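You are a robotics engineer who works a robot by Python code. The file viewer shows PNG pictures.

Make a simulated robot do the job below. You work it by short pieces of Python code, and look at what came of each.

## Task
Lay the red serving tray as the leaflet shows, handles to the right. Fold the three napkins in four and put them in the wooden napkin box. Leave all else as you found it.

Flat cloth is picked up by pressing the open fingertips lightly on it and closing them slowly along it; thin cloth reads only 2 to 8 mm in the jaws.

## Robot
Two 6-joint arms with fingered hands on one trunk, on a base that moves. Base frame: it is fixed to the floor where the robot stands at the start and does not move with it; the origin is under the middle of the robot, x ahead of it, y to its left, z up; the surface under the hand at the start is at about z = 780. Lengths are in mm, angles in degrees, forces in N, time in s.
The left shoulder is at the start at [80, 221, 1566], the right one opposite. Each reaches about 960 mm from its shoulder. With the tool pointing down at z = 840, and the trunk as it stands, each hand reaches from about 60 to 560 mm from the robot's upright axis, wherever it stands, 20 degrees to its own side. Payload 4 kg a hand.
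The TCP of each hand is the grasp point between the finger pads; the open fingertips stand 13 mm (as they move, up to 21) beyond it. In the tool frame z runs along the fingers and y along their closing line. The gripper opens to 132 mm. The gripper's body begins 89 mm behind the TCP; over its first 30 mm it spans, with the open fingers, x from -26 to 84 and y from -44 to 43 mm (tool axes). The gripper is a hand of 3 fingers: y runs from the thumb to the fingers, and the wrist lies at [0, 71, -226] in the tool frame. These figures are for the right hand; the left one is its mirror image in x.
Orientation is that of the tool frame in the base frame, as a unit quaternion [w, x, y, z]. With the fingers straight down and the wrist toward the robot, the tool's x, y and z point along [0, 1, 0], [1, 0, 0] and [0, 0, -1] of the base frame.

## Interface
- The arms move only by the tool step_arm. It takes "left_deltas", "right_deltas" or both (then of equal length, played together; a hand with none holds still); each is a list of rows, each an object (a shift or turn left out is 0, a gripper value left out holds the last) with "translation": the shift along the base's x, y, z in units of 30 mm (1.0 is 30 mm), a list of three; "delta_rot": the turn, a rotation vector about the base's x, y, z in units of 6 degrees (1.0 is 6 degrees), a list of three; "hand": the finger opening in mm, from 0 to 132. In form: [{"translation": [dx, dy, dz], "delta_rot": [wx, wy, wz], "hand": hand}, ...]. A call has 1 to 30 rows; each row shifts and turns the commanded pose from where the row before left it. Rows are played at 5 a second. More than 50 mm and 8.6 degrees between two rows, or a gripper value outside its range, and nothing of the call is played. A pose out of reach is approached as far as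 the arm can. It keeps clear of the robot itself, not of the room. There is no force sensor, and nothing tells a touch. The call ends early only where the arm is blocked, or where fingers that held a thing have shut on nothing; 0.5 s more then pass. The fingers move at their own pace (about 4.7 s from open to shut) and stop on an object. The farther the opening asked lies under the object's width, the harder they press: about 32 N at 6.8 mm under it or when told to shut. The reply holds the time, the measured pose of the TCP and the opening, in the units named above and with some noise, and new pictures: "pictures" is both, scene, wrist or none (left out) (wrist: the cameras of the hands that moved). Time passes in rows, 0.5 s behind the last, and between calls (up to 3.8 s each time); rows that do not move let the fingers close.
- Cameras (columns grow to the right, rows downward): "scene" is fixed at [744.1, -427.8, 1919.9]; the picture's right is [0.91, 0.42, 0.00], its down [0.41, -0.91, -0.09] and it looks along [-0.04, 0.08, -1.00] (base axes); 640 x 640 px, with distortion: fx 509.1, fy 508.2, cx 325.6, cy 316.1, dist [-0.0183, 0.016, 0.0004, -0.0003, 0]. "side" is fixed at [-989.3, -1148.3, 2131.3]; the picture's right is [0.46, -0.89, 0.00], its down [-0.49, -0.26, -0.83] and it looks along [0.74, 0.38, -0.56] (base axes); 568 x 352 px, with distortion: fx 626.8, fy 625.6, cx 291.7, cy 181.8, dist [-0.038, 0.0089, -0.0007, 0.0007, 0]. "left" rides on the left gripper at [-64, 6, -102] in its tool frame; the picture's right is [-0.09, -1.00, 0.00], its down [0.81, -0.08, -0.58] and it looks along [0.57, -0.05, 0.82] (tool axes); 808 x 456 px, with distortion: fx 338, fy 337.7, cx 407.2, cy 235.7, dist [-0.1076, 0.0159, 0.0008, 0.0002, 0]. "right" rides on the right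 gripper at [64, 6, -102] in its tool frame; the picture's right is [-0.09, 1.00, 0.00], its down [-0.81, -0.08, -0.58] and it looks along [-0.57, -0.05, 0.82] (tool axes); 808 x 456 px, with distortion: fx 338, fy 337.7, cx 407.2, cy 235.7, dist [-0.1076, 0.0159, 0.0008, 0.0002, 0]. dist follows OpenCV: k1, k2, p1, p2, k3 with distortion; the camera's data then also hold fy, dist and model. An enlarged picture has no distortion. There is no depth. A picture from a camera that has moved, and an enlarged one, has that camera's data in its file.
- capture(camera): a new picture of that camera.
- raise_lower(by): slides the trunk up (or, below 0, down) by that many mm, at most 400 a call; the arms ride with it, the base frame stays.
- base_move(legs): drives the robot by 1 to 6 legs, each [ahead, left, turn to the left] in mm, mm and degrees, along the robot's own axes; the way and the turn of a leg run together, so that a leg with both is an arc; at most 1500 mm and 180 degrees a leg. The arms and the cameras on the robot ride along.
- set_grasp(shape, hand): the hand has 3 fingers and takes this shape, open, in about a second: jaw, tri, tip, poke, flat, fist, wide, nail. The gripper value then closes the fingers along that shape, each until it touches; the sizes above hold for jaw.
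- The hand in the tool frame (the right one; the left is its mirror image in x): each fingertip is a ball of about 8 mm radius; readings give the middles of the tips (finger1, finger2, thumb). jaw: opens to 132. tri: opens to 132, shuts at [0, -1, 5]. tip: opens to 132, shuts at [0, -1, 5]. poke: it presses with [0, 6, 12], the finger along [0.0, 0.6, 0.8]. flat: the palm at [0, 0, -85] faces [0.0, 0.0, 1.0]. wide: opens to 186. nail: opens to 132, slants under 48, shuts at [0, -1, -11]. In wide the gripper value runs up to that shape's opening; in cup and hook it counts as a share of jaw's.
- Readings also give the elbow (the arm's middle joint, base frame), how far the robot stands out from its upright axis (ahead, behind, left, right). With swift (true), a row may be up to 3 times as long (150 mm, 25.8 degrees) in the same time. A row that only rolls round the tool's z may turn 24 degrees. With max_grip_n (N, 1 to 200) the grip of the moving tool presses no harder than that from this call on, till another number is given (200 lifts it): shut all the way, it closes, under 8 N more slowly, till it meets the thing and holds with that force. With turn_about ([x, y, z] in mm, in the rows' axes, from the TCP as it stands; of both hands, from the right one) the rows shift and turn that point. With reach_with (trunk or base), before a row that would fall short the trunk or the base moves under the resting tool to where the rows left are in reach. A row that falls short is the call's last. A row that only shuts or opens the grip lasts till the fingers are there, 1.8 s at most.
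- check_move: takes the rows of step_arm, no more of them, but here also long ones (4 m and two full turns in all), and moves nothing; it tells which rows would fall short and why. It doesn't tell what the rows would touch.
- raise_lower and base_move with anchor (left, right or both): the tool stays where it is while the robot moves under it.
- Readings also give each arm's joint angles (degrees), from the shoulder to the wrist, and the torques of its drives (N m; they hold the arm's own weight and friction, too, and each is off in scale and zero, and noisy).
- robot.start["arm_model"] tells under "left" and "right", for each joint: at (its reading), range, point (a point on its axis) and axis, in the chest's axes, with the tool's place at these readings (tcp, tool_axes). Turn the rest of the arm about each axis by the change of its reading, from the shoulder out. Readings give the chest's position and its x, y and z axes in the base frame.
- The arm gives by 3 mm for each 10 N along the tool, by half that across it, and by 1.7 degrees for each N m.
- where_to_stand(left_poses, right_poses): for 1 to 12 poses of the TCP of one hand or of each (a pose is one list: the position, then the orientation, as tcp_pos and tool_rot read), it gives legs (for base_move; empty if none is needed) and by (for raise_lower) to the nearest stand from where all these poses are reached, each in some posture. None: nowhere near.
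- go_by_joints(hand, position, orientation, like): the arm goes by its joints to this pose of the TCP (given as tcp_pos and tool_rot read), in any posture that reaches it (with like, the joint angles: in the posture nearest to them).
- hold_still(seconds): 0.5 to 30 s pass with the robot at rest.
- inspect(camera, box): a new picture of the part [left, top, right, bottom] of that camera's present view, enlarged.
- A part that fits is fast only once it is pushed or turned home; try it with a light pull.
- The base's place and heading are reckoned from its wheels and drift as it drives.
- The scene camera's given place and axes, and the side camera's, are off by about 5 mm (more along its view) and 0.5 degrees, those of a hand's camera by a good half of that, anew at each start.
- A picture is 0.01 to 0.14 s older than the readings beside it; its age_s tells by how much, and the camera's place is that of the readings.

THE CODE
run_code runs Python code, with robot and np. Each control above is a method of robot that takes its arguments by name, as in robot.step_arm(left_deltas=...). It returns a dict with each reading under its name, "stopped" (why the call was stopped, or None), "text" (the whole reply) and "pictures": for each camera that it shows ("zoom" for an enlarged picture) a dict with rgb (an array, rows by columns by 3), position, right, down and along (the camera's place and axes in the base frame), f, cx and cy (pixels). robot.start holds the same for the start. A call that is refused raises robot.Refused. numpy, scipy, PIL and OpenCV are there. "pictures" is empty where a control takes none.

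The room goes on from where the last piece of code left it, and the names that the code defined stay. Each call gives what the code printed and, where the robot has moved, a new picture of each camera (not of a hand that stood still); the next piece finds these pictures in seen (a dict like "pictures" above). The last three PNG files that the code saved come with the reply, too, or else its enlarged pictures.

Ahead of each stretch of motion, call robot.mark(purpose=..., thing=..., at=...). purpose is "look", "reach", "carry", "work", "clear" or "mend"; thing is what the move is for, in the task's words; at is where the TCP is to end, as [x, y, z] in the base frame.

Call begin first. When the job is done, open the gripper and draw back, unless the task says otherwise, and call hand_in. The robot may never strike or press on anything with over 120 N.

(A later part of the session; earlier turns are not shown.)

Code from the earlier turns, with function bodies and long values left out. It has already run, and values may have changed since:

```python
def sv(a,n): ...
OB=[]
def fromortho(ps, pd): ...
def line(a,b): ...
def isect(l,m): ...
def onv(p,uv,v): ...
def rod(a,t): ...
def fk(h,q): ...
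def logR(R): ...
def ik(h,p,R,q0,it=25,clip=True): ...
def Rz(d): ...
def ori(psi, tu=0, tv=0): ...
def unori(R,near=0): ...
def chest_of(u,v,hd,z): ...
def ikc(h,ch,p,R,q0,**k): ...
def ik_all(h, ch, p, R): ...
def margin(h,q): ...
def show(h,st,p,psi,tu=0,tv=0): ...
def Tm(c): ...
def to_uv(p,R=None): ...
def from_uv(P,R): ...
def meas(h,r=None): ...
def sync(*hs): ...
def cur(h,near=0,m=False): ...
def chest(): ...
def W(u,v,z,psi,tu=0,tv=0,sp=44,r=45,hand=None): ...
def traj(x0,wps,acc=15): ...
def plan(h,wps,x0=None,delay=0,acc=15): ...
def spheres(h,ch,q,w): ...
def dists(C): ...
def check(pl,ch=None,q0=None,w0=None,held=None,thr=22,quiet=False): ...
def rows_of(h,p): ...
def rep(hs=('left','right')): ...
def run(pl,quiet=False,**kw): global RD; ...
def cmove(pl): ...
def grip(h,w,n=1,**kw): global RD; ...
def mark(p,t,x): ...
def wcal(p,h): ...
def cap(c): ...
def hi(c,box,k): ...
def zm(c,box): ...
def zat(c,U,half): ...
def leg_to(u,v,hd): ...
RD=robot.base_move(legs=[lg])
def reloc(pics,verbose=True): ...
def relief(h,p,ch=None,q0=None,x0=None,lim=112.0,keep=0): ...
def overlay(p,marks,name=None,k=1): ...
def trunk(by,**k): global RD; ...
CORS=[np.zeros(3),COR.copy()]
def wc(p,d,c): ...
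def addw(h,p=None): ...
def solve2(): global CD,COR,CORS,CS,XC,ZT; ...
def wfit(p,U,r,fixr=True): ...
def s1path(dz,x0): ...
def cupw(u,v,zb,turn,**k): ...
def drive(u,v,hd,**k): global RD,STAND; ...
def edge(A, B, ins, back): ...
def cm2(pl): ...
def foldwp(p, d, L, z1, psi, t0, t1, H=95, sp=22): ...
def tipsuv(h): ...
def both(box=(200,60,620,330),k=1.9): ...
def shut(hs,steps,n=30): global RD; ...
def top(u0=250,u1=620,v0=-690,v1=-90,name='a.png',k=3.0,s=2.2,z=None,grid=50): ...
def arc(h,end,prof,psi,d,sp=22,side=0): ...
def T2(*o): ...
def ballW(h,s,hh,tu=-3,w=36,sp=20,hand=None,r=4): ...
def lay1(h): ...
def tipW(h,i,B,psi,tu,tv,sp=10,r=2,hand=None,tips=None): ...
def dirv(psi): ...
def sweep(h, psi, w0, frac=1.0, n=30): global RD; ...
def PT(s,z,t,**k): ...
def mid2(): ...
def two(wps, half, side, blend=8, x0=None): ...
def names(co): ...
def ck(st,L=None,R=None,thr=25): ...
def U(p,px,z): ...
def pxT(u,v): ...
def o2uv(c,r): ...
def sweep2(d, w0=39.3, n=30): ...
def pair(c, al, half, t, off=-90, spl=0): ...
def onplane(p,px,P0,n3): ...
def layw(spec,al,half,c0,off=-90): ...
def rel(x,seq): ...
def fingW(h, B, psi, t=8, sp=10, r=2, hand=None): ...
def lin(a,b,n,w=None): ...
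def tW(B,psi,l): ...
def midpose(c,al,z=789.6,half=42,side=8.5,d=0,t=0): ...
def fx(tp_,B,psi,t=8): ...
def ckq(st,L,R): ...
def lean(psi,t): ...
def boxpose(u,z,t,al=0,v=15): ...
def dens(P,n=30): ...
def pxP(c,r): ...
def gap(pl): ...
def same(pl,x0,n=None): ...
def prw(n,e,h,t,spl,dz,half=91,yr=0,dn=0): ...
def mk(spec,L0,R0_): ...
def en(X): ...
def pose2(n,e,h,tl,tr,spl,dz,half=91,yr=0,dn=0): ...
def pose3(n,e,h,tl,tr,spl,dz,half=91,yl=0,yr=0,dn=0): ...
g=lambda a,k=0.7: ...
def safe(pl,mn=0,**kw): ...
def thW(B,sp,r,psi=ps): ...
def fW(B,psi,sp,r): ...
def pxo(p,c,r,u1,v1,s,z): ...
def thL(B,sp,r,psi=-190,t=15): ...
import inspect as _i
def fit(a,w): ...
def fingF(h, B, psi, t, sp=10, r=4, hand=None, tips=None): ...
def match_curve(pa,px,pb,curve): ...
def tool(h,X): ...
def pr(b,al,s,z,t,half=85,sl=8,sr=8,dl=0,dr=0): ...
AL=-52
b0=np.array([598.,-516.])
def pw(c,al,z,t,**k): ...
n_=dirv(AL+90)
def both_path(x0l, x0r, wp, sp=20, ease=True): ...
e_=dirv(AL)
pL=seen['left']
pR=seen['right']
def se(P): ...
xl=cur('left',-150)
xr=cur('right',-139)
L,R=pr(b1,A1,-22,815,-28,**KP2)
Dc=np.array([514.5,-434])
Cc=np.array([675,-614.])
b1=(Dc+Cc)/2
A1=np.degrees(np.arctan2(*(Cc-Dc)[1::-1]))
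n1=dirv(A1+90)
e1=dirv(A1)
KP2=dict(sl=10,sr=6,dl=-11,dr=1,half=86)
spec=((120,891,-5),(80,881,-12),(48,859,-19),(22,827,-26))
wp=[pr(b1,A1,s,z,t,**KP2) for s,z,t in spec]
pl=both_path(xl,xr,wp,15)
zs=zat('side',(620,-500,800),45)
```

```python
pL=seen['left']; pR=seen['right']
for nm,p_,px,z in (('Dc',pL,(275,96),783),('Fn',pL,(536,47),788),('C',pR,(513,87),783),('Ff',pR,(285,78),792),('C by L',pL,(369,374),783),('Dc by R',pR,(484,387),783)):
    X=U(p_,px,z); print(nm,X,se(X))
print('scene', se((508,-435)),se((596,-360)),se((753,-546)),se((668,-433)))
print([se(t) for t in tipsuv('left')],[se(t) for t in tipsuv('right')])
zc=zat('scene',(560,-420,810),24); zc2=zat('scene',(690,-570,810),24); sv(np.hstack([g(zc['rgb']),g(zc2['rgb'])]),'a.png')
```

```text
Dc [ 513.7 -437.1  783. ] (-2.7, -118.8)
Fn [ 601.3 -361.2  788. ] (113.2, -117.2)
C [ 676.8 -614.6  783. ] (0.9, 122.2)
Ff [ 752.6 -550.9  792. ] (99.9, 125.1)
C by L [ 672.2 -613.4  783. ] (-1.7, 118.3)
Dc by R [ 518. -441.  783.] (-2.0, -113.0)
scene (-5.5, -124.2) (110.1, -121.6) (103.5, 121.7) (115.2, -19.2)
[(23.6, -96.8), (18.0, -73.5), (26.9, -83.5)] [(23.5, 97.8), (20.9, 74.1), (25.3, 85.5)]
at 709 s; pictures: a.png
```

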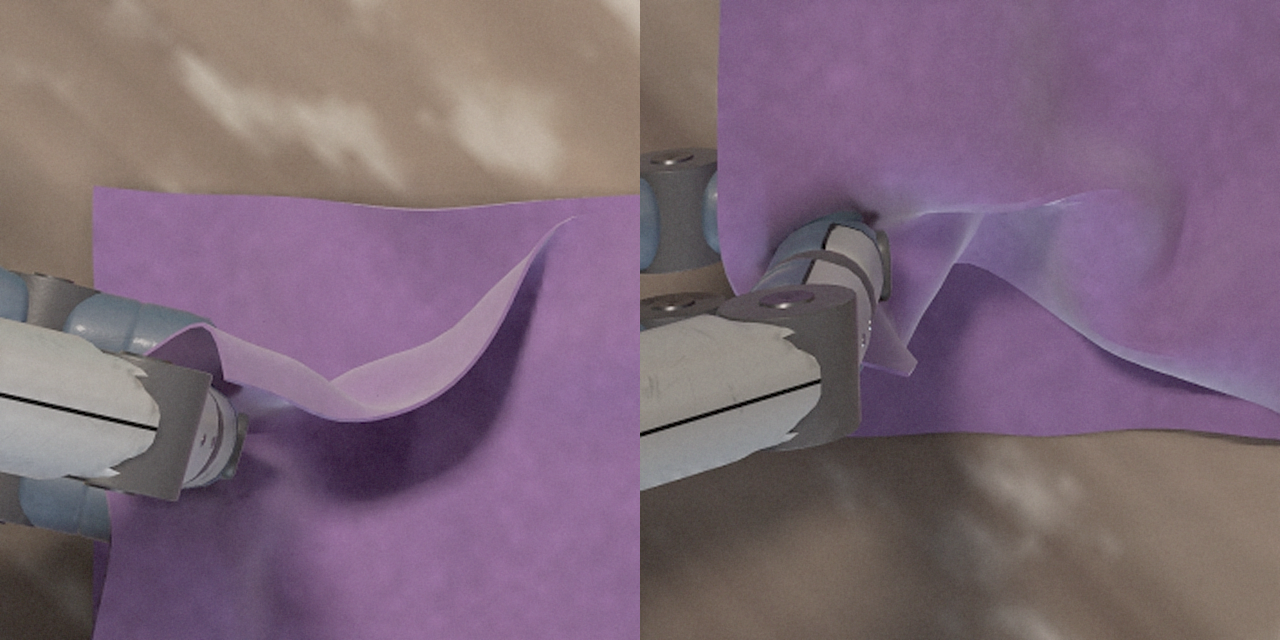

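```python
xl=cur('left',-150); xr=cur('right',-137)
pl=both_path(xl,xr,[pr(b1,A1,10,814,-28,**KP2),pr(b1,A1,5,806.5,-28,**KP2)],7)
def add(pl,ab,w): pl['left'].append((ab[0],w)); pl['right'].append((ab[1],w))
for w,z,s in ((10,808,5),(16,809,5),(18,810,5)): add(pl,pr(b1,A1,s,z,-28,**KP2),w)
for hf,s,z in ((92,5,810),(102,4,810),(112,2,810),(122,-1,810.5),(131,-6,812),(137,-14,817),(140,-22,827)): add(pl,pr(b1,A1,s,z,-28,**{**KP2,'half':hf}),18)
safe(pl,20); cm2(pl)
```

```text
left rows 16 ik err 0.0 margin 25 @15 [-68, 1, 74, -69, -90, -69] max step 3 end [-68, 1, 74, -69, -90, -69]
right rows 16 ik err 0.0 margin 47 @13 [21, 8, 63, 75, -62, 85] max step 3 end [23, 7, 67, 73, -65, 88]
  near: {'l:table': (6, 'tip', 9), 'r:table': (6, 'tip', 9)} arms (28, 'wrist', 'fore', 8)
every row is in reach
left fingertips at the last pose, as now bent (base frame): [[339.0, -547.0, 820.0], [344.0, -571.0, 822.0], [347.0, -557.0, 826.0]]
right fingertips at the last pose, as now bent (base frame): [[467.0, -821.0, 820.0], [455.0, -800.0, 819.0], [464.0, -809.0, 824.0]]
at 709 s; pictures: scene, side
```

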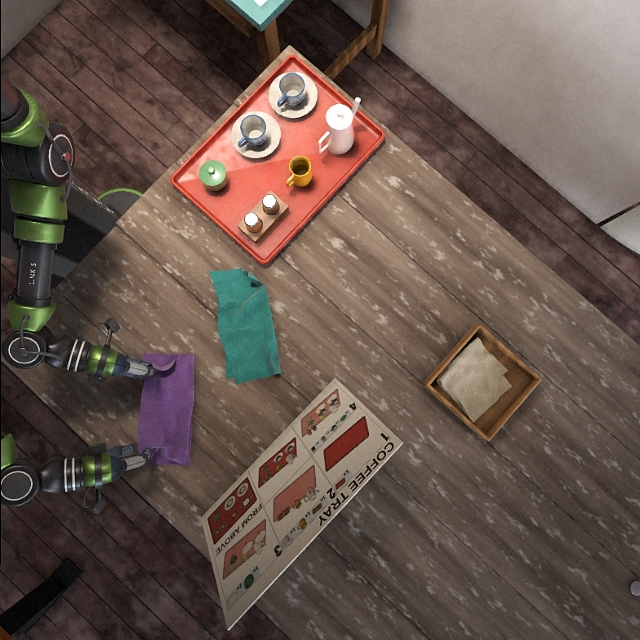

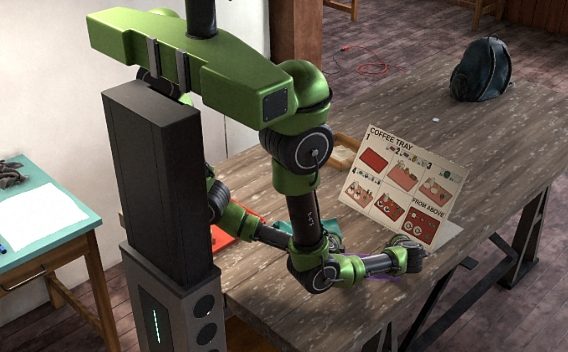

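```python
mark('work','purple napkin',np.r_[b1+n1*5,807]); run({h:p[:9] for h,p in pl.items()},max_grip_n=30)
print([ (p[8][1],) for p in pl.values()])
zc=zat('scene',(550,-425,800),28); zc2=zat('scene',(680,-580,800),28); sv(np.hstack([g(zc['rgb']),g(zc2['rgb'])]),'b.png'); both((200,20,700,320))
```

```text
left [ 541.6 -458.1  810.4 -149.2   27.2   11.2] off [ 0.4 -1.6  0.4  0.1 -0.4  0. ] w 18.6 q [-62, 9, 61, -70, -83, -67]
right [ 656.4 -584.6  808.9 -137.3   16.9   23.1] off [ 0.7  0.3 -1.1 -0.  -0.  -0. ] w 18.6 q [16, 2, 70, 75, -58, 88]
t 710.9 chest z 1489.1 stopped None
[(18,), (18,)]
at 711 s; pictures: scene, right, left, side, b.png, a.png
```

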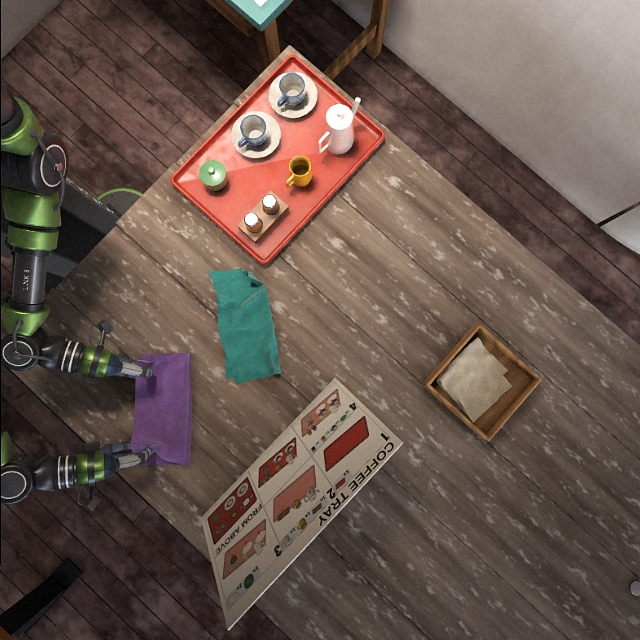

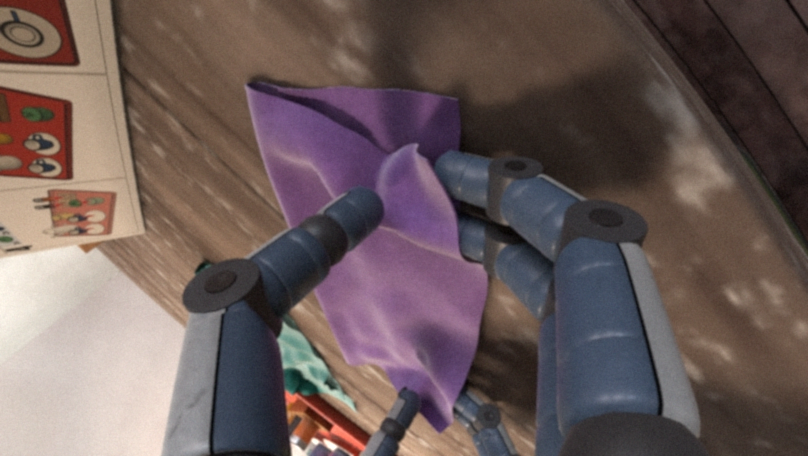

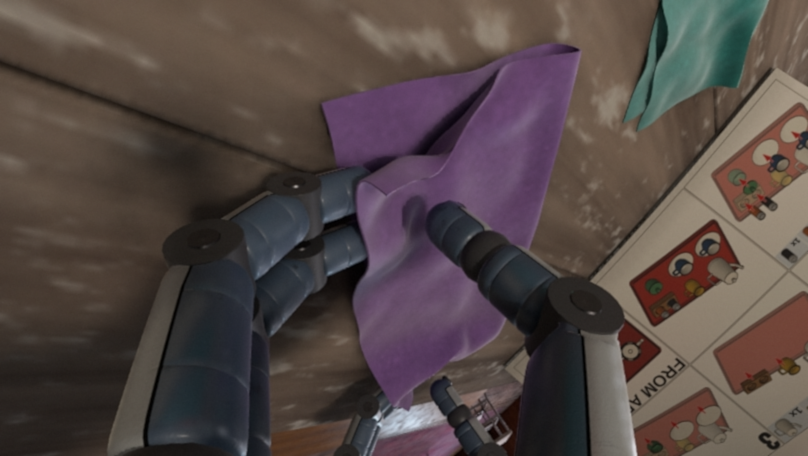

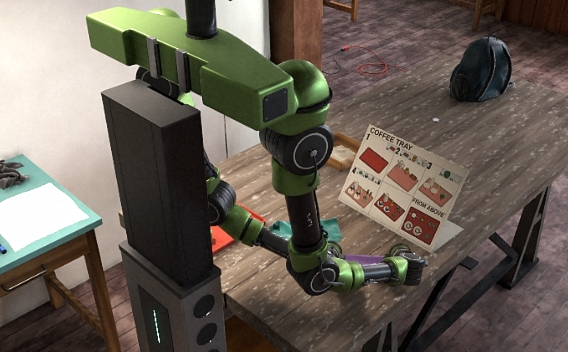

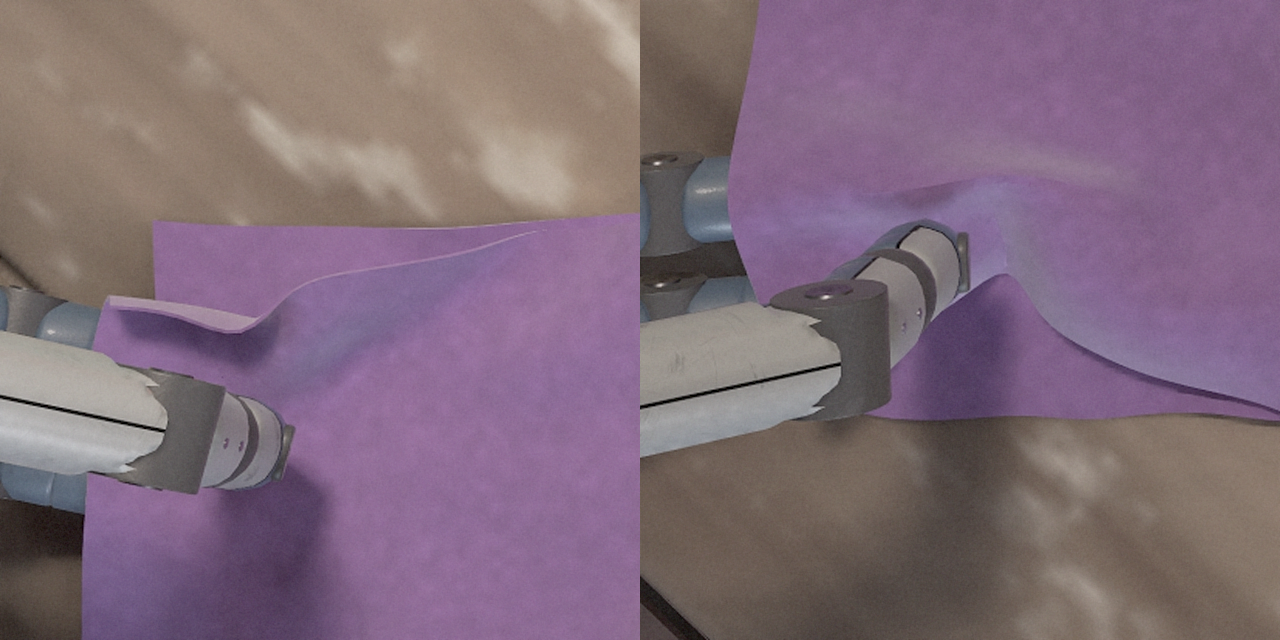

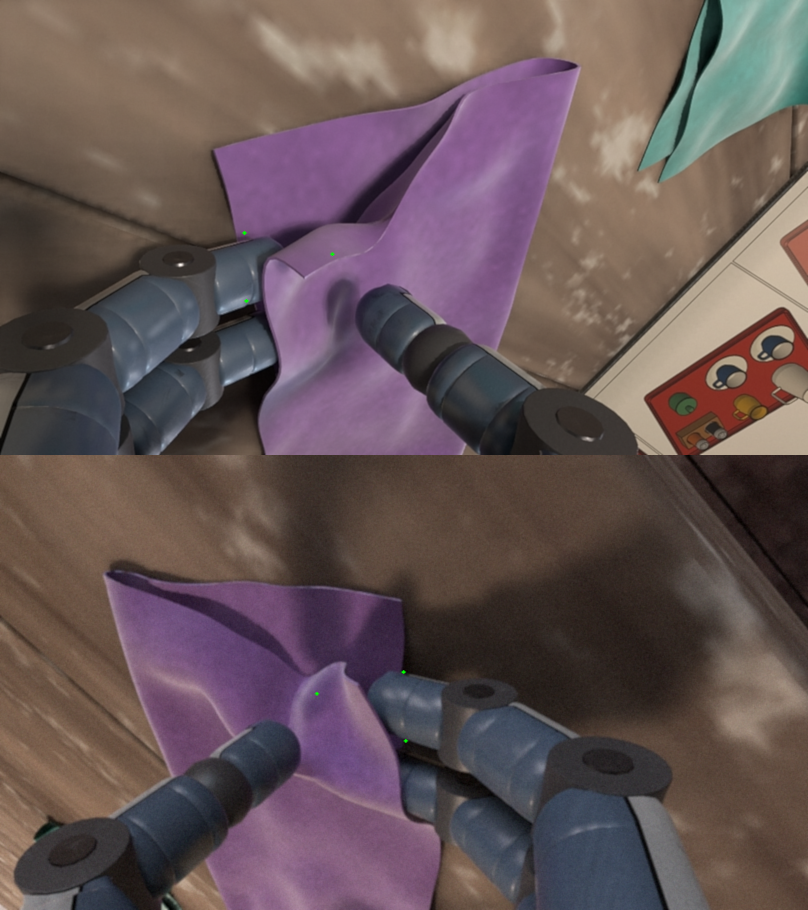

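```python
pl={'left':[],'right':[]}
for hf,s,z,t in ((90,3,809,-27),(98,-1,807.5,-25),(108,-5,806,-23),(118,-9,805.5,-22),(128,-13,806,-22),(136,-17,811,-22),(141,-21,824,-21),(143,-22,838,-19)): add(pl,pr(b1,A1,s,z,t,**{**KP2,'half':hf}),18)
safe(pl,20); cm2(pl)
mark('clear','purple napkin',np.r_[b1-n1*22,838]); run(pl)
p=top(470,830,-680,-300,'c.png',k=4,s=2.3); both((200,20,700,400))
```

```text
left rows 8 ik err 0.0 margin 29 @7 [-64, -3, 84, -61, -86, -75] max step 5 end [-64, -3, 84, -61, -86, -75]
right rows 8 ik err 0.0 margin 50 @4 [19, 7, 66, 67, -61, 91] max step 5 end [20, 7, 73, 61, -65, 100]
  near: {'l:table': (3, 'tip', 3), 'r:table': (3, 'tip', 3)} arms (33, 'wrist', 'fore', 0)
every row is in reach
left fingertips at the last pose, as now bent (base frame): [[324.0, -548.0, 826.0], [329.0, -571.0, 829.0], [358.0, -551.0, 841.0]]
right fingertips at the last pose, as now bent (base frame): [[455.0, -830.0, 826.0], [444.0, -809.0, 828.0], [479.0, -806.0, 839.0]]
left [ 483.1 -432.5  838.7 -149.3   20.8    5.4] off [-0.1 -0.6  0.7 -0.  -0.1  0.2] w 18.6 q [-64, -3, 85, -61, -86, -76]
right [ 674.5 -645.2  836.8 -137.3   10.3   17.2] off [ 1.   0.1 -1.2 -0.   0.1  0.1] w 18.9 q [20, 7, 73, 61, -65, 100]
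t 713.0 chest z 1489.1 stopped None
at 713 s; pictures: scene, right, left, side, c.png, a.png
```

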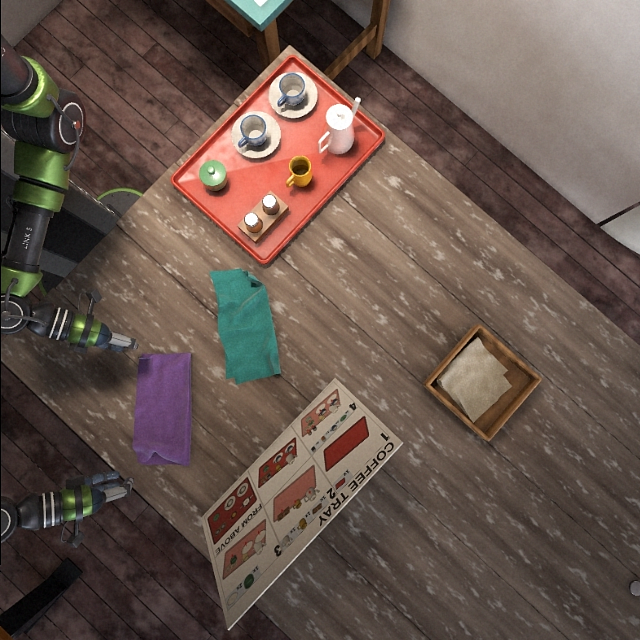

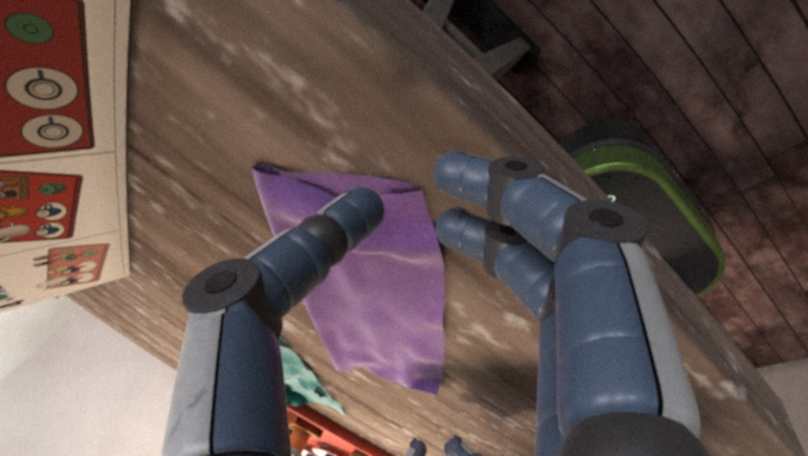

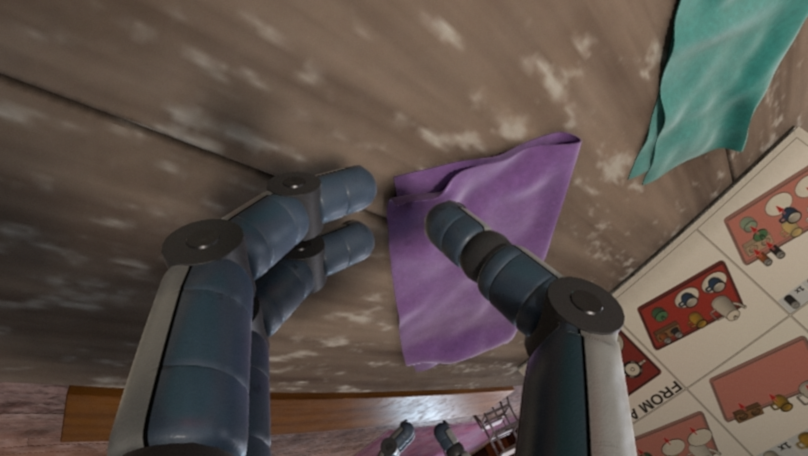

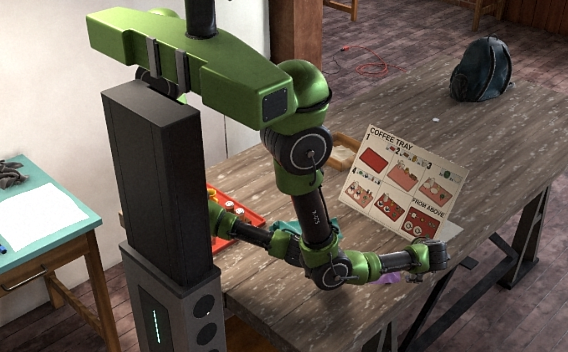

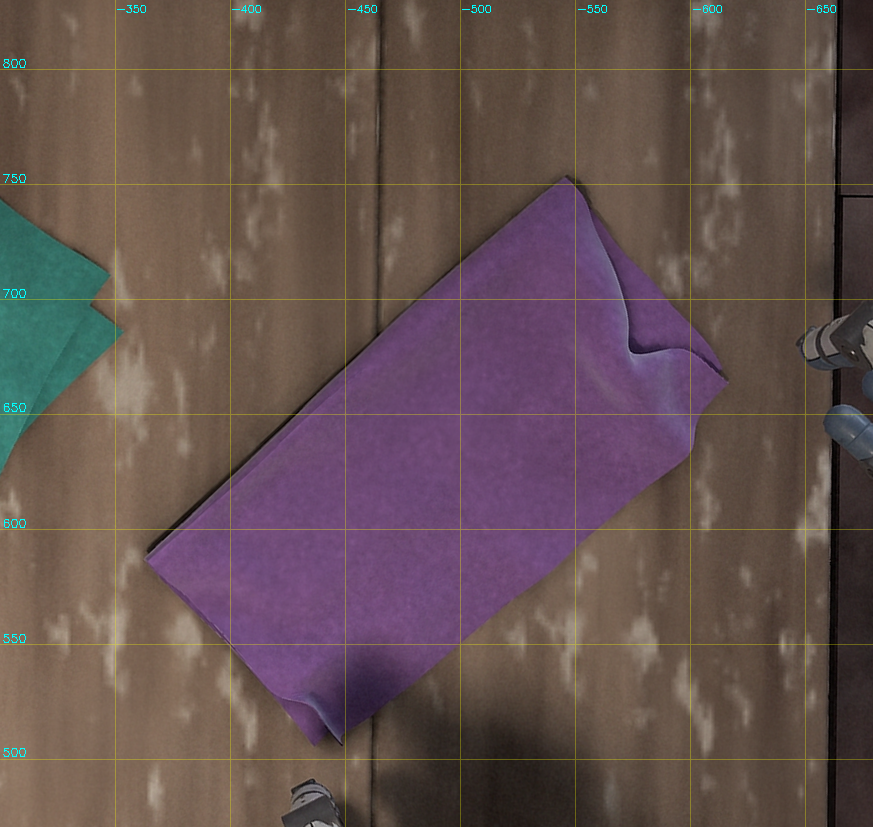

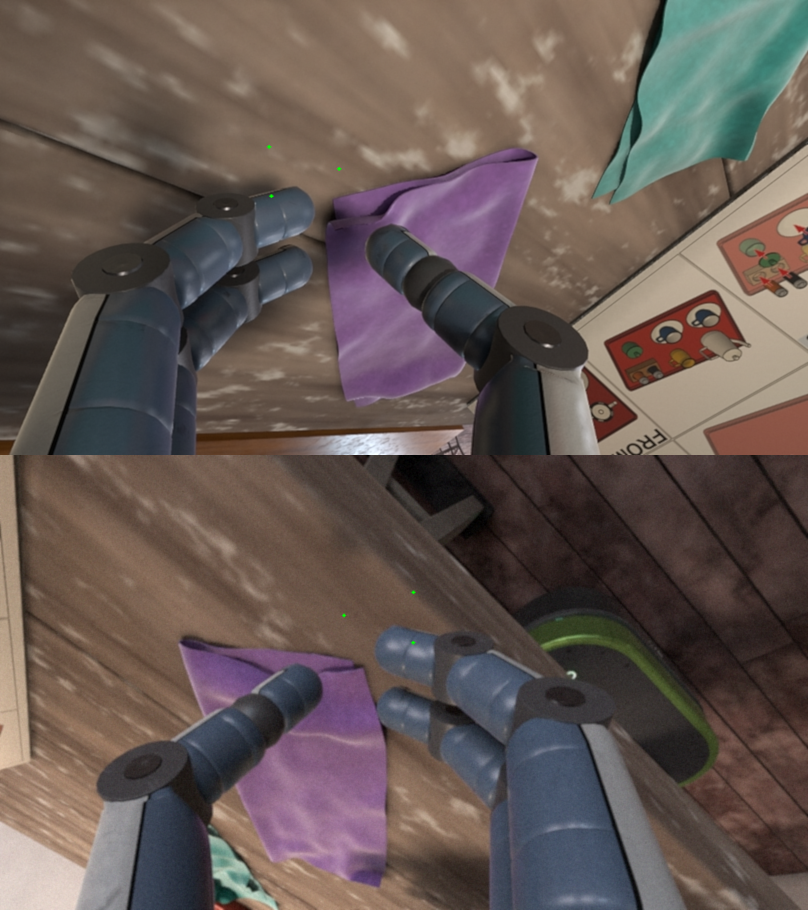

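```python
cP=np.array([628,-490.]); aP=-48
L,R=midpose(cP,aP,half=42,side=10); print(L,R)
for st in ((222,10,0,1300),(222,10,0,1380),(222,-50,0,1380),(222,-110,0,1380),(222,-110,0,1430),(222,-150,0,1430),(200,-100,-15,1430)):
    print(st,ckq(st,L,R))
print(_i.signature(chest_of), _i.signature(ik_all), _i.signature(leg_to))
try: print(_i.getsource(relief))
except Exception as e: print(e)
```

```text
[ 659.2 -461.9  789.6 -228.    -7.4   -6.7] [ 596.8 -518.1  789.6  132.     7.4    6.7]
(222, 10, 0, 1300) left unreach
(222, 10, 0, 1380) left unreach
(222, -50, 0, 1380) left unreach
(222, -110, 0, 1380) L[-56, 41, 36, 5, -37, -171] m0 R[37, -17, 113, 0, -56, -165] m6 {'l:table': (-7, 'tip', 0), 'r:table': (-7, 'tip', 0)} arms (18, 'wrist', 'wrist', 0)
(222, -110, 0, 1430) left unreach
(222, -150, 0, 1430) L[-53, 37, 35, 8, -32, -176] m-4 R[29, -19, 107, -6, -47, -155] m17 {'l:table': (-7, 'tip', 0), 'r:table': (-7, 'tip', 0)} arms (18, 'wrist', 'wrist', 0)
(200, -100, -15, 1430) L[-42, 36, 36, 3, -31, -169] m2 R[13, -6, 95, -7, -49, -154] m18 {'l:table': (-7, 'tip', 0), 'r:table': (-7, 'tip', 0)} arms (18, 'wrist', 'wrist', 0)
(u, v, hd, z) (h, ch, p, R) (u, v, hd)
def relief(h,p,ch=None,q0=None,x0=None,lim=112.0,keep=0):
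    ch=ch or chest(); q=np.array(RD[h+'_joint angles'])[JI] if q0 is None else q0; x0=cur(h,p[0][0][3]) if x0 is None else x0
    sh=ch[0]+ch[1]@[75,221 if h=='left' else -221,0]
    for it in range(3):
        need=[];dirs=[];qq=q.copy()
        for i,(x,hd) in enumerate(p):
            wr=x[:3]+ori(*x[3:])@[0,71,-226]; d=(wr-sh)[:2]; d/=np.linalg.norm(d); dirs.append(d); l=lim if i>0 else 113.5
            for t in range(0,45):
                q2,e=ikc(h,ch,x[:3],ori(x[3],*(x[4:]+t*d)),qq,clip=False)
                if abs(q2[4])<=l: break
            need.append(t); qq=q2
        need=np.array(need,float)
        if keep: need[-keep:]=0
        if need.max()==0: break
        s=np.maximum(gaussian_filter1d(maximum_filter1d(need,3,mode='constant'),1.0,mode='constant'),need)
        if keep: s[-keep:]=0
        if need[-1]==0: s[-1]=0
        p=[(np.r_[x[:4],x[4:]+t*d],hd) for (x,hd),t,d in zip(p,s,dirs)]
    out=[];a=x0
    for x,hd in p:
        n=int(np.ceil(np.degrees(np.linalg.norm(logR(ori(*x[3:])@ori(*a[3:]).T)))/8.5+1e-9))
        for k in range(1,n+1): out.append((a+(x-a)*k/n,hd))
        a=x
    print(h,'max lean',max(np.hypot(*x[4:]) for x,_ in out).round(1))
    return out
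at 713 s; pictures: none, as the robot has not moved
```

```python
for st in ((225,-80,0,1300),(225,-100,0,1330),(225,-100,0,1370),(225,-120,0,1350),(225,-120,0,1390),(225,-140,0,1380)):
    for d,t in ((0,0),(6,0),(6,5)):
        L,R=midpose(cP,aP,half=42,side=10,d=d,t=t); print(st,d,t,ckq(st,L,R).replace("{'l:table': (-7, 'tip', 0), 'r:table': (-7, 'tip', 0)}",''))
print(RD['text'][:1500])
```

```text
(225, -80, 0, 1300) 0 0 L[-57, 43, 47, 2, -49, -168] m4 R[42, -13, 123, 4, -70, -170] m1  arms (18, 'wrist', 'wrist', 0)
(225, -80, 0, 1300) 6 0 L[-58, 43, 46, -3, -50, -159] m12 R[43, -13, 123, 9, -69, -178] m-5 {'l:table': (-6, 'tip', 0), 'r:table': (-7, 'tip', 0)} arms (19, 'wrist', 'wrist', 0)
(225, -80, 0, 1300) 6 5 L[-58, 39, 53, -5, -47, -158] m14 R[43, -16, 124, 8, -63, -178] m-5 {'l:table': (-8, 'tip', 0), 'r:table': (-8, 'tip', 0)} arms (17, 'wrist', 'wrist', 0)
(225, -100, 0, 1330) 0 0 L[-56, 39, 48, 3, -46, -169] m2 R[39, -16, 120, 2, -64, -167] m4  arms (18, 'wrist', 'wrist', 0)
(225, -100, 0, 1330) 6 0 L[-57, 40, 47, -3, -47, -160] m11 R[40, -16, 120, 7, -63, -175] m-3 {'l:table': (-6, 'tip', 0), 'r:table': (-7, 'tip', 0)} arms (19, 'wrist', 'wrist', 0)
(225, -100, 0, 1330) 6 5 L[-57, 35, 54, -4, -45, -159] m13 R[39, -19, 122, 6, -57, -175] m-3 {'l:table': (-8, 'tip', 0), 'r:table': (-8, 'tip', 0)} arms (17, 'wrist', 'wrist', 0)
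(225, -100, 0, 1370) 0 0 L[-56, 42, 36, 4, -37, -170] m1 R[39, -16, 114, 2, -57, -167] m4  arms (18, 'wrist', 'wrist', 0)
(225, -100, 0, 1370) 6 0 L[-57, 43, 35, -3, -38, -160] m12 R[40, -16, 114, 8, -57, -176] m-4 {'l:table': (-6, 'tip', 0), 'r:table': (-7, 'tip', 0)} arms (19, 'wrist', 'wrist', 0)
(225, -100, 0, 1370) 6 5 L[-57, 37, 44, -5, -37, -158] m14 R[39, -19, 115, 6, -50, -176] m-3 {'l:table': (-8, 'tip', 0), 'r:table': (-8, 'tip', 0)} arms (17, 'wrist', 'wrist', 0)
(225, -120, 0, 1350) 0 0 L[-55, 36, 50, 4, -46, -171] m1 R[35, -18, 119, -1, -60, -163] m8  arms (18, 'wrist', 'wrist', 0)
(225, -120, 0, 1350) 6 0 L[-56, 36, 50, -2, -47, -162] m10 R[37, -18, 119, 5, -59, -172] m0 {'l:table': (-6, 'tip', 0), 'r:table': (-7, 'tip', 0)} arms (19, 'wrist', 'wrist', 0)
(225, -120, 0, 1350) 6 5 L[-56, 32, 56, -3, -43, -160] m11 R[36, -21, 120, 3, -52, -171] m0 {'l:table': (-8, 'tip', 0), 'r:table': (-8, 'tip', 0)} arms (17, 'wrist', 'wrist', 0)
(225, -120, 0, 1390) 0 0 L[-55, 39, 38, 5, -37, -172] m0 R[35, -18, 112, -1, -54, -163] m8  arms (18, 'wrist', 'wrist', 0)
(225, -120, 0, 1390) 6 0 L[-56, 39, 38, -2, -37, -161] m10 R[37, -18, 112, 5, -53, -173] m0 {'l:table': (-6, 'tip', 0), 'r:table': (-7, 'tip', 0)} arms (19, 'wrist', 'wrist', 0)
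(225, -120, 0, 1390) 6 5 L[-56, 34, 46, -4, -35, -160] m12 R[36, -21, 113, 3, -46, -172] m0 {'l:table': (-8, 'tip', 0), 'r:table': (-8, 'tip', 0)} arms (17, 'wrist', 'wrist', 0)
(225, -140, 0, 1380) 0 0 L[-54, 34, 49, 6, -43, -173] m0 R[32, -20, 115, -4, -55, -159] m13  arms (18, 'wrist', 'wrist', 0)
(225, -140, 0, 1380) 6 0 L[-55, 34, 49, -1, -43, -163] m8 R[33, -20, 115, 2, -54, -168] m3 {'l:table': (-6, 'tip', 0), 'r:table': (-7, 'tip', 0)} arms (19, 'wrist', 'wrist', 0)
(225, -140, 0, 1380) 6 5 L[-55, 30, 55, -2, -40, -162] m10 R[32, -23, 116, -1, -47, -166] m5 {'l:table': (-8, 'tip', 0), 'r:table': (-8, 'tip', 0)} arms (17, 'wrist', 'wrist', 0)
clock: 713.0
left_tcp_pos: [340.6, -555.0, 838.7]
left_tool_rot: [-0.109, 0.774, -0.605, 0.151]
left_width: 18.6
left_shape: jaw
left_fingertips: [[-12.0, 17.0, 4.7], [11.6, 16.5, 5.6], [0.7, -17.9, 4.1]]
left_joint angles: [-64.4, -3.2, 0.0, 84.6, -61.1, -86.4, -75.5]
left_joint torques: [1.56, 6.52, -0.58, 7.07, -0.86, -0.3, -0.15]
left_elbow: [141.0, -240.0, 1113.0]
right_tcp_pos: [462.7, -813.8, 836.8]
right_tool_rot: [-0.168, 0.835, -0.522, 0.047]
right_width: 18.9
right_shape: jaw
right_fingertips: [[11.9, 16.7, 4.8], [-11.8, 16.5, 4.9], [-0.5, -17.8, 4.7]]
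right_joint angles: [20.0, 7.0, 0.0, 73.2, 60.8, -65.3, 99.6]
right_joint torques: [-0.45, 10.46, 0.34, 8.91, 0.61, 0.07, -0.02]
right_elbow: [79.0, -696.0, 1122.0]
left joints allow a turn about the tool's z of: [80.0, -60.0]
right joints allow a turn about the tool's z of: [50.0, -290.0]
trunk travel left (down, up): [-742.0, 98.0]
robot x, y, heading: [-6.1, -410.9, -16.7]
stands out: [600.0, 290.0, 320.0, 430.0]
chest position: [0.3, -413.0, 1489.1]
chest axes: [[0.9581, -0.2864, -0.0015], [0.2864, 0.9581, 0.0005], [0.0013, -0.0009, 1.0]]
at 713 s; pictures: none, as the robot has not moved
```

```python
print({k:v for k,v in OB.items()} if isinstance(OB,dict) else OB)
zs=zm('side',(250,230,470,352)); sv(g(zs['rgb'],0.55),'a.png')
zr=zm('right',(400,0,808,300)); sv(g(zr['rgb'],0.55),'b.png')
for px in ((500,75),(530,45),(455,30),(660,130),(720,280),(590,130)): print(px,U(seen['right'],px,30),U(seen['right'],px,200))
print(CORS and len(CORS))
```

```text
[ 0,  0,  0],
        [ 0,  0,  0]],

       [[ 0,  0,  0],
        [ 0,  0,  0],
        [ 0,  0,  0],
        ...,
        [ 0,  0,  0],
        [ 0,  0,  0],
        [ 0,  0,  0]],

       ...,

       [[ 0,  0,  0],
        [ 0,  0,  0],
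        [ 0,  0,  0],
        ...,
        [78, 67, 62],
        [ 0,  0,  0],
        [ 0,  0,  0]],

       [[ 0,  0,  0],
        [ 0,  0,  0],
        [ 0,  0,  0],
        ...,
        [ 0,  0,  0],
        [ 0,  0,  0],
        [ 0,  0,  0]],

       [[ 0,  0,  0],
        [ 0,  0,  0],
        [ 0,  0,  0],
        ...,
        [ 0,  0,  0],
        [ 0,  0,  0],
        [ 0,  0,  0]]], shape=(1928, 2025, 3), dtype=uint8), 'f': 1647.1, 'cx': np.float64(1057.6252209175645), 'cy': np.float64(1031.6713153724247)}, array([456.5,  15.2, 924.6]), [931.25, 378.5], 2.5), ('left', {'position': array([ 536.4,  -49.7, 1030.8]), 'right': array([-1. , -0.1, -0. ]), 'down': array([-0.1,  0.8,  0.6]), 'along': array([-0.1,  0.6, -0.8]), 'rgb': array([[[0, 0, 0],
        [0, 0, 0],
        [0, 0, 0],
        ...,
        [0, 0, 0],
        [0, 0, 0],
        [0, 0, 0]],

       [[0, 0, 0],
        [0, 0, 0],
        [0, 0, 0],
        ...,
        [0, 0, 0],
        [0, 0, 0],
        [0, 0, 0]],

       [[0, 0, 0],
        [0, 0, 0],
        [0, 0, 0],
        ...,
        [0, 0, 0],
        [0, 0, 0],
        [0, 0, 0]],

       ...,

       [[0, 0, 0],
        [0, 0, 0],
        [0, 0, 0],
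        ...,
        [0, 0, 0],
        [0, 0, 0],
        [0, 0, 0]],

       [[0, 0, 0],
        [0, 0, 0],
        [0, 0, 0],
        ...,
        [0, 0, 0],
        [0, 0, 0],
        [0, 0, 0]],

       [[0, 0, 0],
        [0, 0, 0],
        [0, 0, 0],
        ...,
        [0, 0, 0],
        [0, 0, 0],
        [0, 0, 0]]], shape=(794, 1422, 3), dtype=uint8), 'f': 484.15, 'cx': np.float64(718.2930526752384), 'cy': np.float64(413.4653048527582)}, array([605.4,   3.6, 923.2]), array([400. , 321.9]), 4), ('left', {'position': array([ 536.4,  -49.7, 1030.8]), 'right': array([-1. , -0.1, -0. ]), 'down': array([-0.1,  0.8,  0.6]), 'along': array([-0.1,  0.6, -0.8]), 'rgb': array([[[0, 0, 0],
        [0, 0, 0],
        [0, 0, 0],
        ...,
        [0, 0, 0],
        [0, 0, 0],
        [0, 0, 0]],

       [[0, 0, 0],
        [0, 0, 0],
        [0, 0, 0],
        ...,
        [0, 0, 0],
        [0, 0, 0],
        [0, 0, 0]],

       [[0, 0, 0],
        [0, 0, 0],
        [0, 0, 0],
        ...,
        [0, 0, 0],
        [0, 0, 0],
        [0, 0, 0]],

       ...,

       [[0, 0, 0],
        [0, 0, 0],
        [0, 0, 0],
        ...,
        [0, 0, 0],
        [0, 0, 0],
        [0, 0, 0]],

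       [[0, 0, 0],
        [0, 0, 0],
        [0, 0, 0],
        ...,
        [0, 0, 0],
        [0, 0, 0],
        [0, 0, 0]],

       [[0, 0, 0],
        [0, 0, 0],
        [0, 0, 0],
        ...,
        [0, 0, 0],
        [0, 0, 0],
        [0, 0, 0]]], shape=(794, 1422, 3), dtype=uint8), 'f': 484.15, 'cx': np.float64(718.2930526752384), 'cy': np.float64(413.4653048527582)}, array([604.7,  27.5, 924.3]), array([424.4, 405.4]), 4), ('left', {'position': array([ 536.4,  -49.7, 1030.8]), 'right': array([-1. , -0.1, -0. ]), 'down': array([-0.1,  0.8,  0.6]), 'along': array([-0.1,  0.6, -0.8]), 'rgb': array([[[0, 0, 0],
        [0, 0, 0],
        [0, 0, 0],
        ...,
        [0, 0, 0],
        [0, 0, 0],
        [0, 0, 0]],

       [[0, 0, 0],
        [0, 0, 0],
        [0, 0, 0],
        ...,
        [0, 0, 0],
        [0, 0, 0],
        [0, 0, 0]],

       [[0, 0, 0],
        [0, 0, 0],
        [0, 0, 0],
        ...,
        [0, 0, 0],
        [0, 0, 0],
        [0, 0, 0]],

       ...,

       [[0, 0, 0],
        [0, 0, 0],
        [0, 0, 0],
        ...,
        [0, 0, 0],
        [0, 0, 0],
        [0, 0, 0]],

       [[0, 0, 0],
        [0, 0, 0],
        [0, 0, 0],
        ...,
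        [0, 0, 0],
        [0, 0, 0],
        [0, 0, 0]],

       [[0, 0, 0],
        [0, 0, 0],
        [0, 0, 0],
        ...,
        [0, 0, 0],
        [0, 0, 0],
        [0, 0, 0]]], shape=(794, 1422, 3), dtype=uint8), 'f': 484.15, 'cx': np.float64(718.2930526752384), 'cy': np.float64(413.4653048527582)}, array([456.5,  15.2, 924.6]), array([990.9, 412.7]), 4), ('right', {'position': array([ 493.3, -407.6, 1030.4]), 'right': array([ 1. , -0.1, -0. ]), 'down': array([-0.1, -0.8,  0.6]), 'along': array([-0.1, -0.6, -0.8]), 'rgb': array([[[0, 0, 0],
        [0, 0, 0],
        [0, 0, 0],
        ...,
        [0, 0, 0],
        [0, 0, 0],
        [0, 0, 0]],

       [[0, 0, 0],
        [0, 0, 0],
        [0, 0, 0],
        ...,
        [0, 0, 0],
        [0, 0, 0],
        [0, 0, 0]],

       [[0, 0, 0],
        [0, 0, 0],
        [0, 0, 0],
        ...,
        [0, 0, 0],
        [0, 0, 0],
        [0, 0, 0]],

       ...,

       [[0, 0, 0],
        [0, 0, 0],
        [0, 0, 0],
        ...,
        [0, 0, 0],
        [0, 0, 0],
        [0, 0, 0]],

       [[0, 0, 0],
        [0, 0, 0],
        [0, 0, 0],
        ...,
        [0, 0, 0],
        [0, 0, 0],
        [0, 0, 0]],

       [[0, 0, 0],
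        [0, 0, 0],
        [0, 0, 0],
        ...,
        [0, 0, 0],
        [0, 0, 0],
        [0, 0, 0]]], shape=(794, 1422, 3), dtype=uint8), 'f': 484.15, 'cx': np.float64(718.2930526752384), 'cy': np.float64(413.4653048527582)}, array([ 563.9, -459.2,  923. ]), array([1029.9,  303.6]), 4), ('right', {'position': array([ 493.3, -407.6, 1030.4]), 'right': array([ 1. , -0.1, -0. ]), 'down': array([-0.1, -0.8,  0.6]), 'along': array([-0.1, -0.6, -0.8]), 'rgb': array([[[0, 0, 0],
        [0, 0, 0],
        [0, 0, 0],
        ...,
        [0, 0, 0],
        [0, 0, 0],
        [0, 0, 0]],

       [[0, 0, 0],
        [0, 0, 0],
        [0, 0, 0],
        ...,
        [0, 0, 0],
        [0, 0, 0],
        [0, 0, 0]],

       [[0, 0, 0],
        [0, 0, 0],
        [0, 0, 0],
        ...,
        [0, 0, 0],
        [0, 0, 0],
        [0, 0, 0]],

       ...,

       [[0, 0, 0],
        [0, 0, 0],
        [0, 0, 0],
        ...,
        [0, 0, 0],
        [0, 0, 0],
        [0, 0, 0]],

       [[0, 0, 0],
        [0, 0, 0],
        [0, 0, 0],
        ...,
        [0, 0, 0],
        [0, 0, 0],
        [0, 0, 0]],

       [[0, 0, 0],
        [0, 0, 0],
        [0, 0, 0],
        ...,
        [0, 0, 0],
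        [0, 0, 0],
        [0, 0, 0]]], shape=(794, 1422, 3), dtype=uint8), 'f': 484.15, 'cx': np.float64(718.2930526752384), 'cy': np.float64(413.4653048527582)}, array([ 563.7, -483.5,  923.6]), array([1003.9,  385.5]), 4), ('right', {'position': array([ 493.3, -407.6, 1030.4]), 'right': array([ 1. , -0.1, -0. ]), 'down': array([-0.1, -0.8,  0.6]), 'along': array([-0.1, -0.6, -0.8]), 'rgb': array([[[0, 0, 0],
        [0, 0, 0],
        [0, 0, 0],
        ...,
        [0, 0, 0],
        [0, 0, 0],
        [0, 0, 0]],

       [[0, 0, 0],
        [0, 0, 0],
        [0, 0, 0],
        ...,
        [0, 0, 0],
        [0, 0, 0],
        [0, 0, 0]],

       [[0, 0, 0],
        [0, 0, 0],
        [0, 0, 0],
        ...,
        [0, 0, 0],
        [0, 0, 0],
        [0, 0, 0]],

       ...,

       [[0, 0, 0],
        [0, 0, 0],
        [0, 0, 0],
        ...,
        [0, 0, 0],
        [0, 0, 0],
        [0, 0, 0]],

       [[0, 0, 0],
        [0, 0, 0],
        [0, 0, 0],
        ...,
        [0, 0, 0],
        [0, 0, 0],
        [0, 0, 0]],

       [[0, 0, 0],
        [0, 0, 0],
        [0, 0, 0],
        ...,
        [0, 0, 0],
        [0, 0, 0],
        [0, 0, 0]]], shape=(794, 1422, 3), dtype=uint8), 'f': 484.15, 'cx': np.float64(718.2930526752384), 'cy': np.float64(413.4653048527582)}, array([ 414.7, -472. ,  923.9]), array([440.9, 390.4]), 4)]
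(500, 75) [ 594.5 -481.1   30. ] [ 614.7 -527.1  200. ]
(530, 45) [ 593.9 -577.3   30. ] [ 614.2 -605.   200. ]
(455, 30) [ 748.3 -483.8   30. ] [ 739.2 -529.2  200. ]
(660, 130) [ 224.4 -665.8   30. ] [ 314.9 -676.7  200. ]
(720, 280) [-342.  -554.5   30. ] [-143.8 -586.5  200. ]
(590, 130) [ 333.5 -545.1   30. ] [ 403.3 -579.   200. ]
6
at 713 s; pictures: a.png, b.png
```

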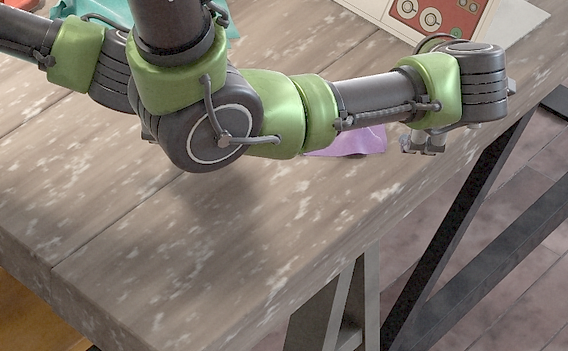

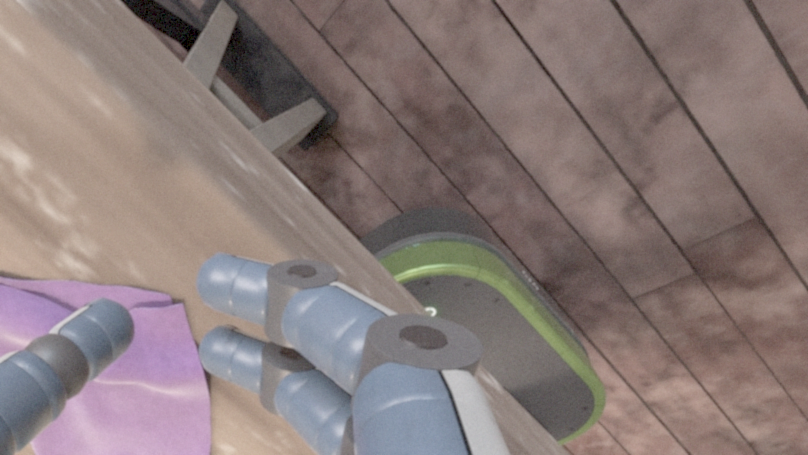

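```python
xl=cur('left',-149); xr=cur('right',-137)
def mp(c,al,z,half=42,side=10,toe=5,t=0):
    L,R=midpose(c,al,z=z,half=half,side=side,t=t); L[3]+=toe; R[3]-=toe; return L,R
off=np.array([117-225,-394+110.])
Lh,Rh=mp(cP+off,aP,960,half=62); print(Lh,Rh)
pr_=plan('right',[W(620,-720,900,-90,5,0,sp=30,r=12),W(540,-790,935,0,8,-4,sp=30,r=14),W(*Rh,sp=30,r=14,hand=36)],x0=xr)
pr_=relief('right',pr_,x0=xr)
pl_=plan('left',[W(500,-500,900,-180,5,0,sp=14,r=4),W(530,-590,945,-210,0,-4,sp=12,r=3),W(*Lh,sp=14,r=3,hand=36)],x0=xl)
print(len(pr_),len(pl_))
pl=same({'left':pl_,'right':pr_},{'left':xl,'right':xr})
check(pl); cm2(pl)
```

```text
[ 566.1 -732.5  960.  -223.    -7.4   -6.7] [ 473.9 -815.5  960.   127.     7.4    6.7]
right max lean 32.3
51 39
left rows 51 ik err 0.0 margin 7 @50 [-54, 37, 54, 1, -51, -165] max step 3 end [-54, 37, 54, 1, -51, -165]
right rows 51 ik err 0.0 margin 3 @21 [24, -6, 109, 1, -112, 1] max step 7 end [39, -16, 123, -1, -67, -163]
  near: {} arms (17, 'wrist', 'wrist', 43)
every row is in reach
left fingertips at the last pose, as now bent (base frame): [[334.0, -847.0, 953.0], [314.0, -859.0, 958.0], [342.0, -883.0, 956.0]]
right fingertips at the last pose, as now bent (base frame): [[206.0, -907.0, 953.0], [228.0, -899.0, 957.0], [229.0, -936.0, 955.0]]
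at 713 s; pictures: scene, side
```

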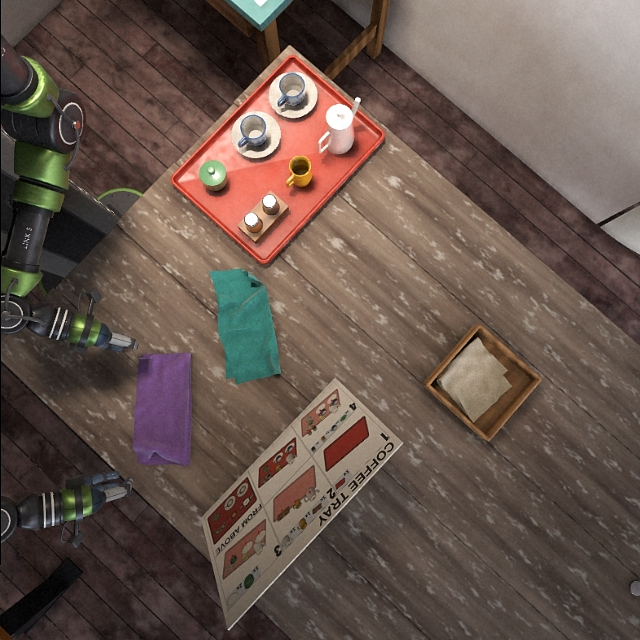

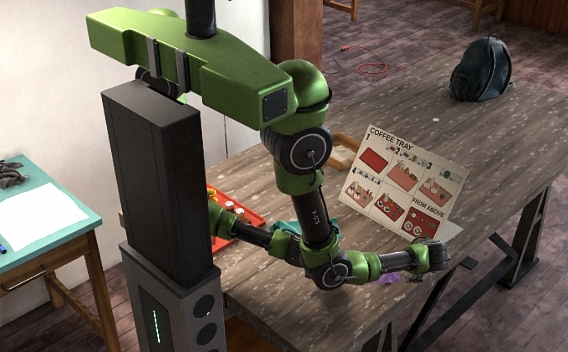

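```python
Lh,Rh=mp(cP+off,aP,955,half=62,toe=3,side=10.5)
pr_=plan('right',[W(630,-715,885,-95,5,0,sp=30,r=14),W(545,-785,905,0,8,-4,sp=30,r=16),W(*Rh,sp=30,r=16,hand=36)],x0=xr)
pr_=relief('right',pr_,x0=xr)
pl_=plan('left',[W(495,-490,900,-180,5,0,sp=14,r=4),W(525,-575,940,-210,0,-4,sp=10,r=3),W(*Lh,sp=16,r=3,hand=36)],x0=xl)
pl=same({'left':pl_,'right':pr_},{'left':xl,'right':xr}); print(len(pl['left']))
safe(pl,20); cm2(pl)
mark('reach','purple napkin',np.r_[cP,790]); run(pl)
```

```text
right max lean 28.2
52
left rows 52 ik err 0.0 margin 3 @51 [-54, 37, 53, 3, -50, -169] max step 4 end [-54, 37, 53, 3, -50, -169]
right rows 52 ik err 0.0 margin 3 @22 [23, -3, 103, -1, -112, -1] max step 8 end [40, -16, 122, 1, -66, -166]
  near: {} arms (29, 'wrist', 'wrist', 44)
every row is in reach
left fingertips at the last pose, as now bent (base frame): [[335.0, -847.0, 948.0], [314.0, -858.0, 953.0], [341.0, -883.0, 951.0]]
right fingertips at the last pose, as now bent (base frame): [[206.0, -908.0, 947.0], [228.0, -899.0, 952.0], [230.0, -936.0, 950.0]]
left [ 565.9 -733.1  954.9  134.9   -7.7   -6.8] off [-0.2 -0.6 -0.1 -0.1  0.1  0.2] w 36.3 q [-54, 36, 55, 3, -51, -168]
right [ 476.1 -815.4  953.1  129.     7.9    7. ] off [ 2.2  0.  -1.9 -0.   0.  -0. ] w 36.3 q [40, -17, 123, 1, -65, -165]
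t 724.6 chest z 1489.1 stopped None
at 725 s; pictures: scene, right, left, side
```

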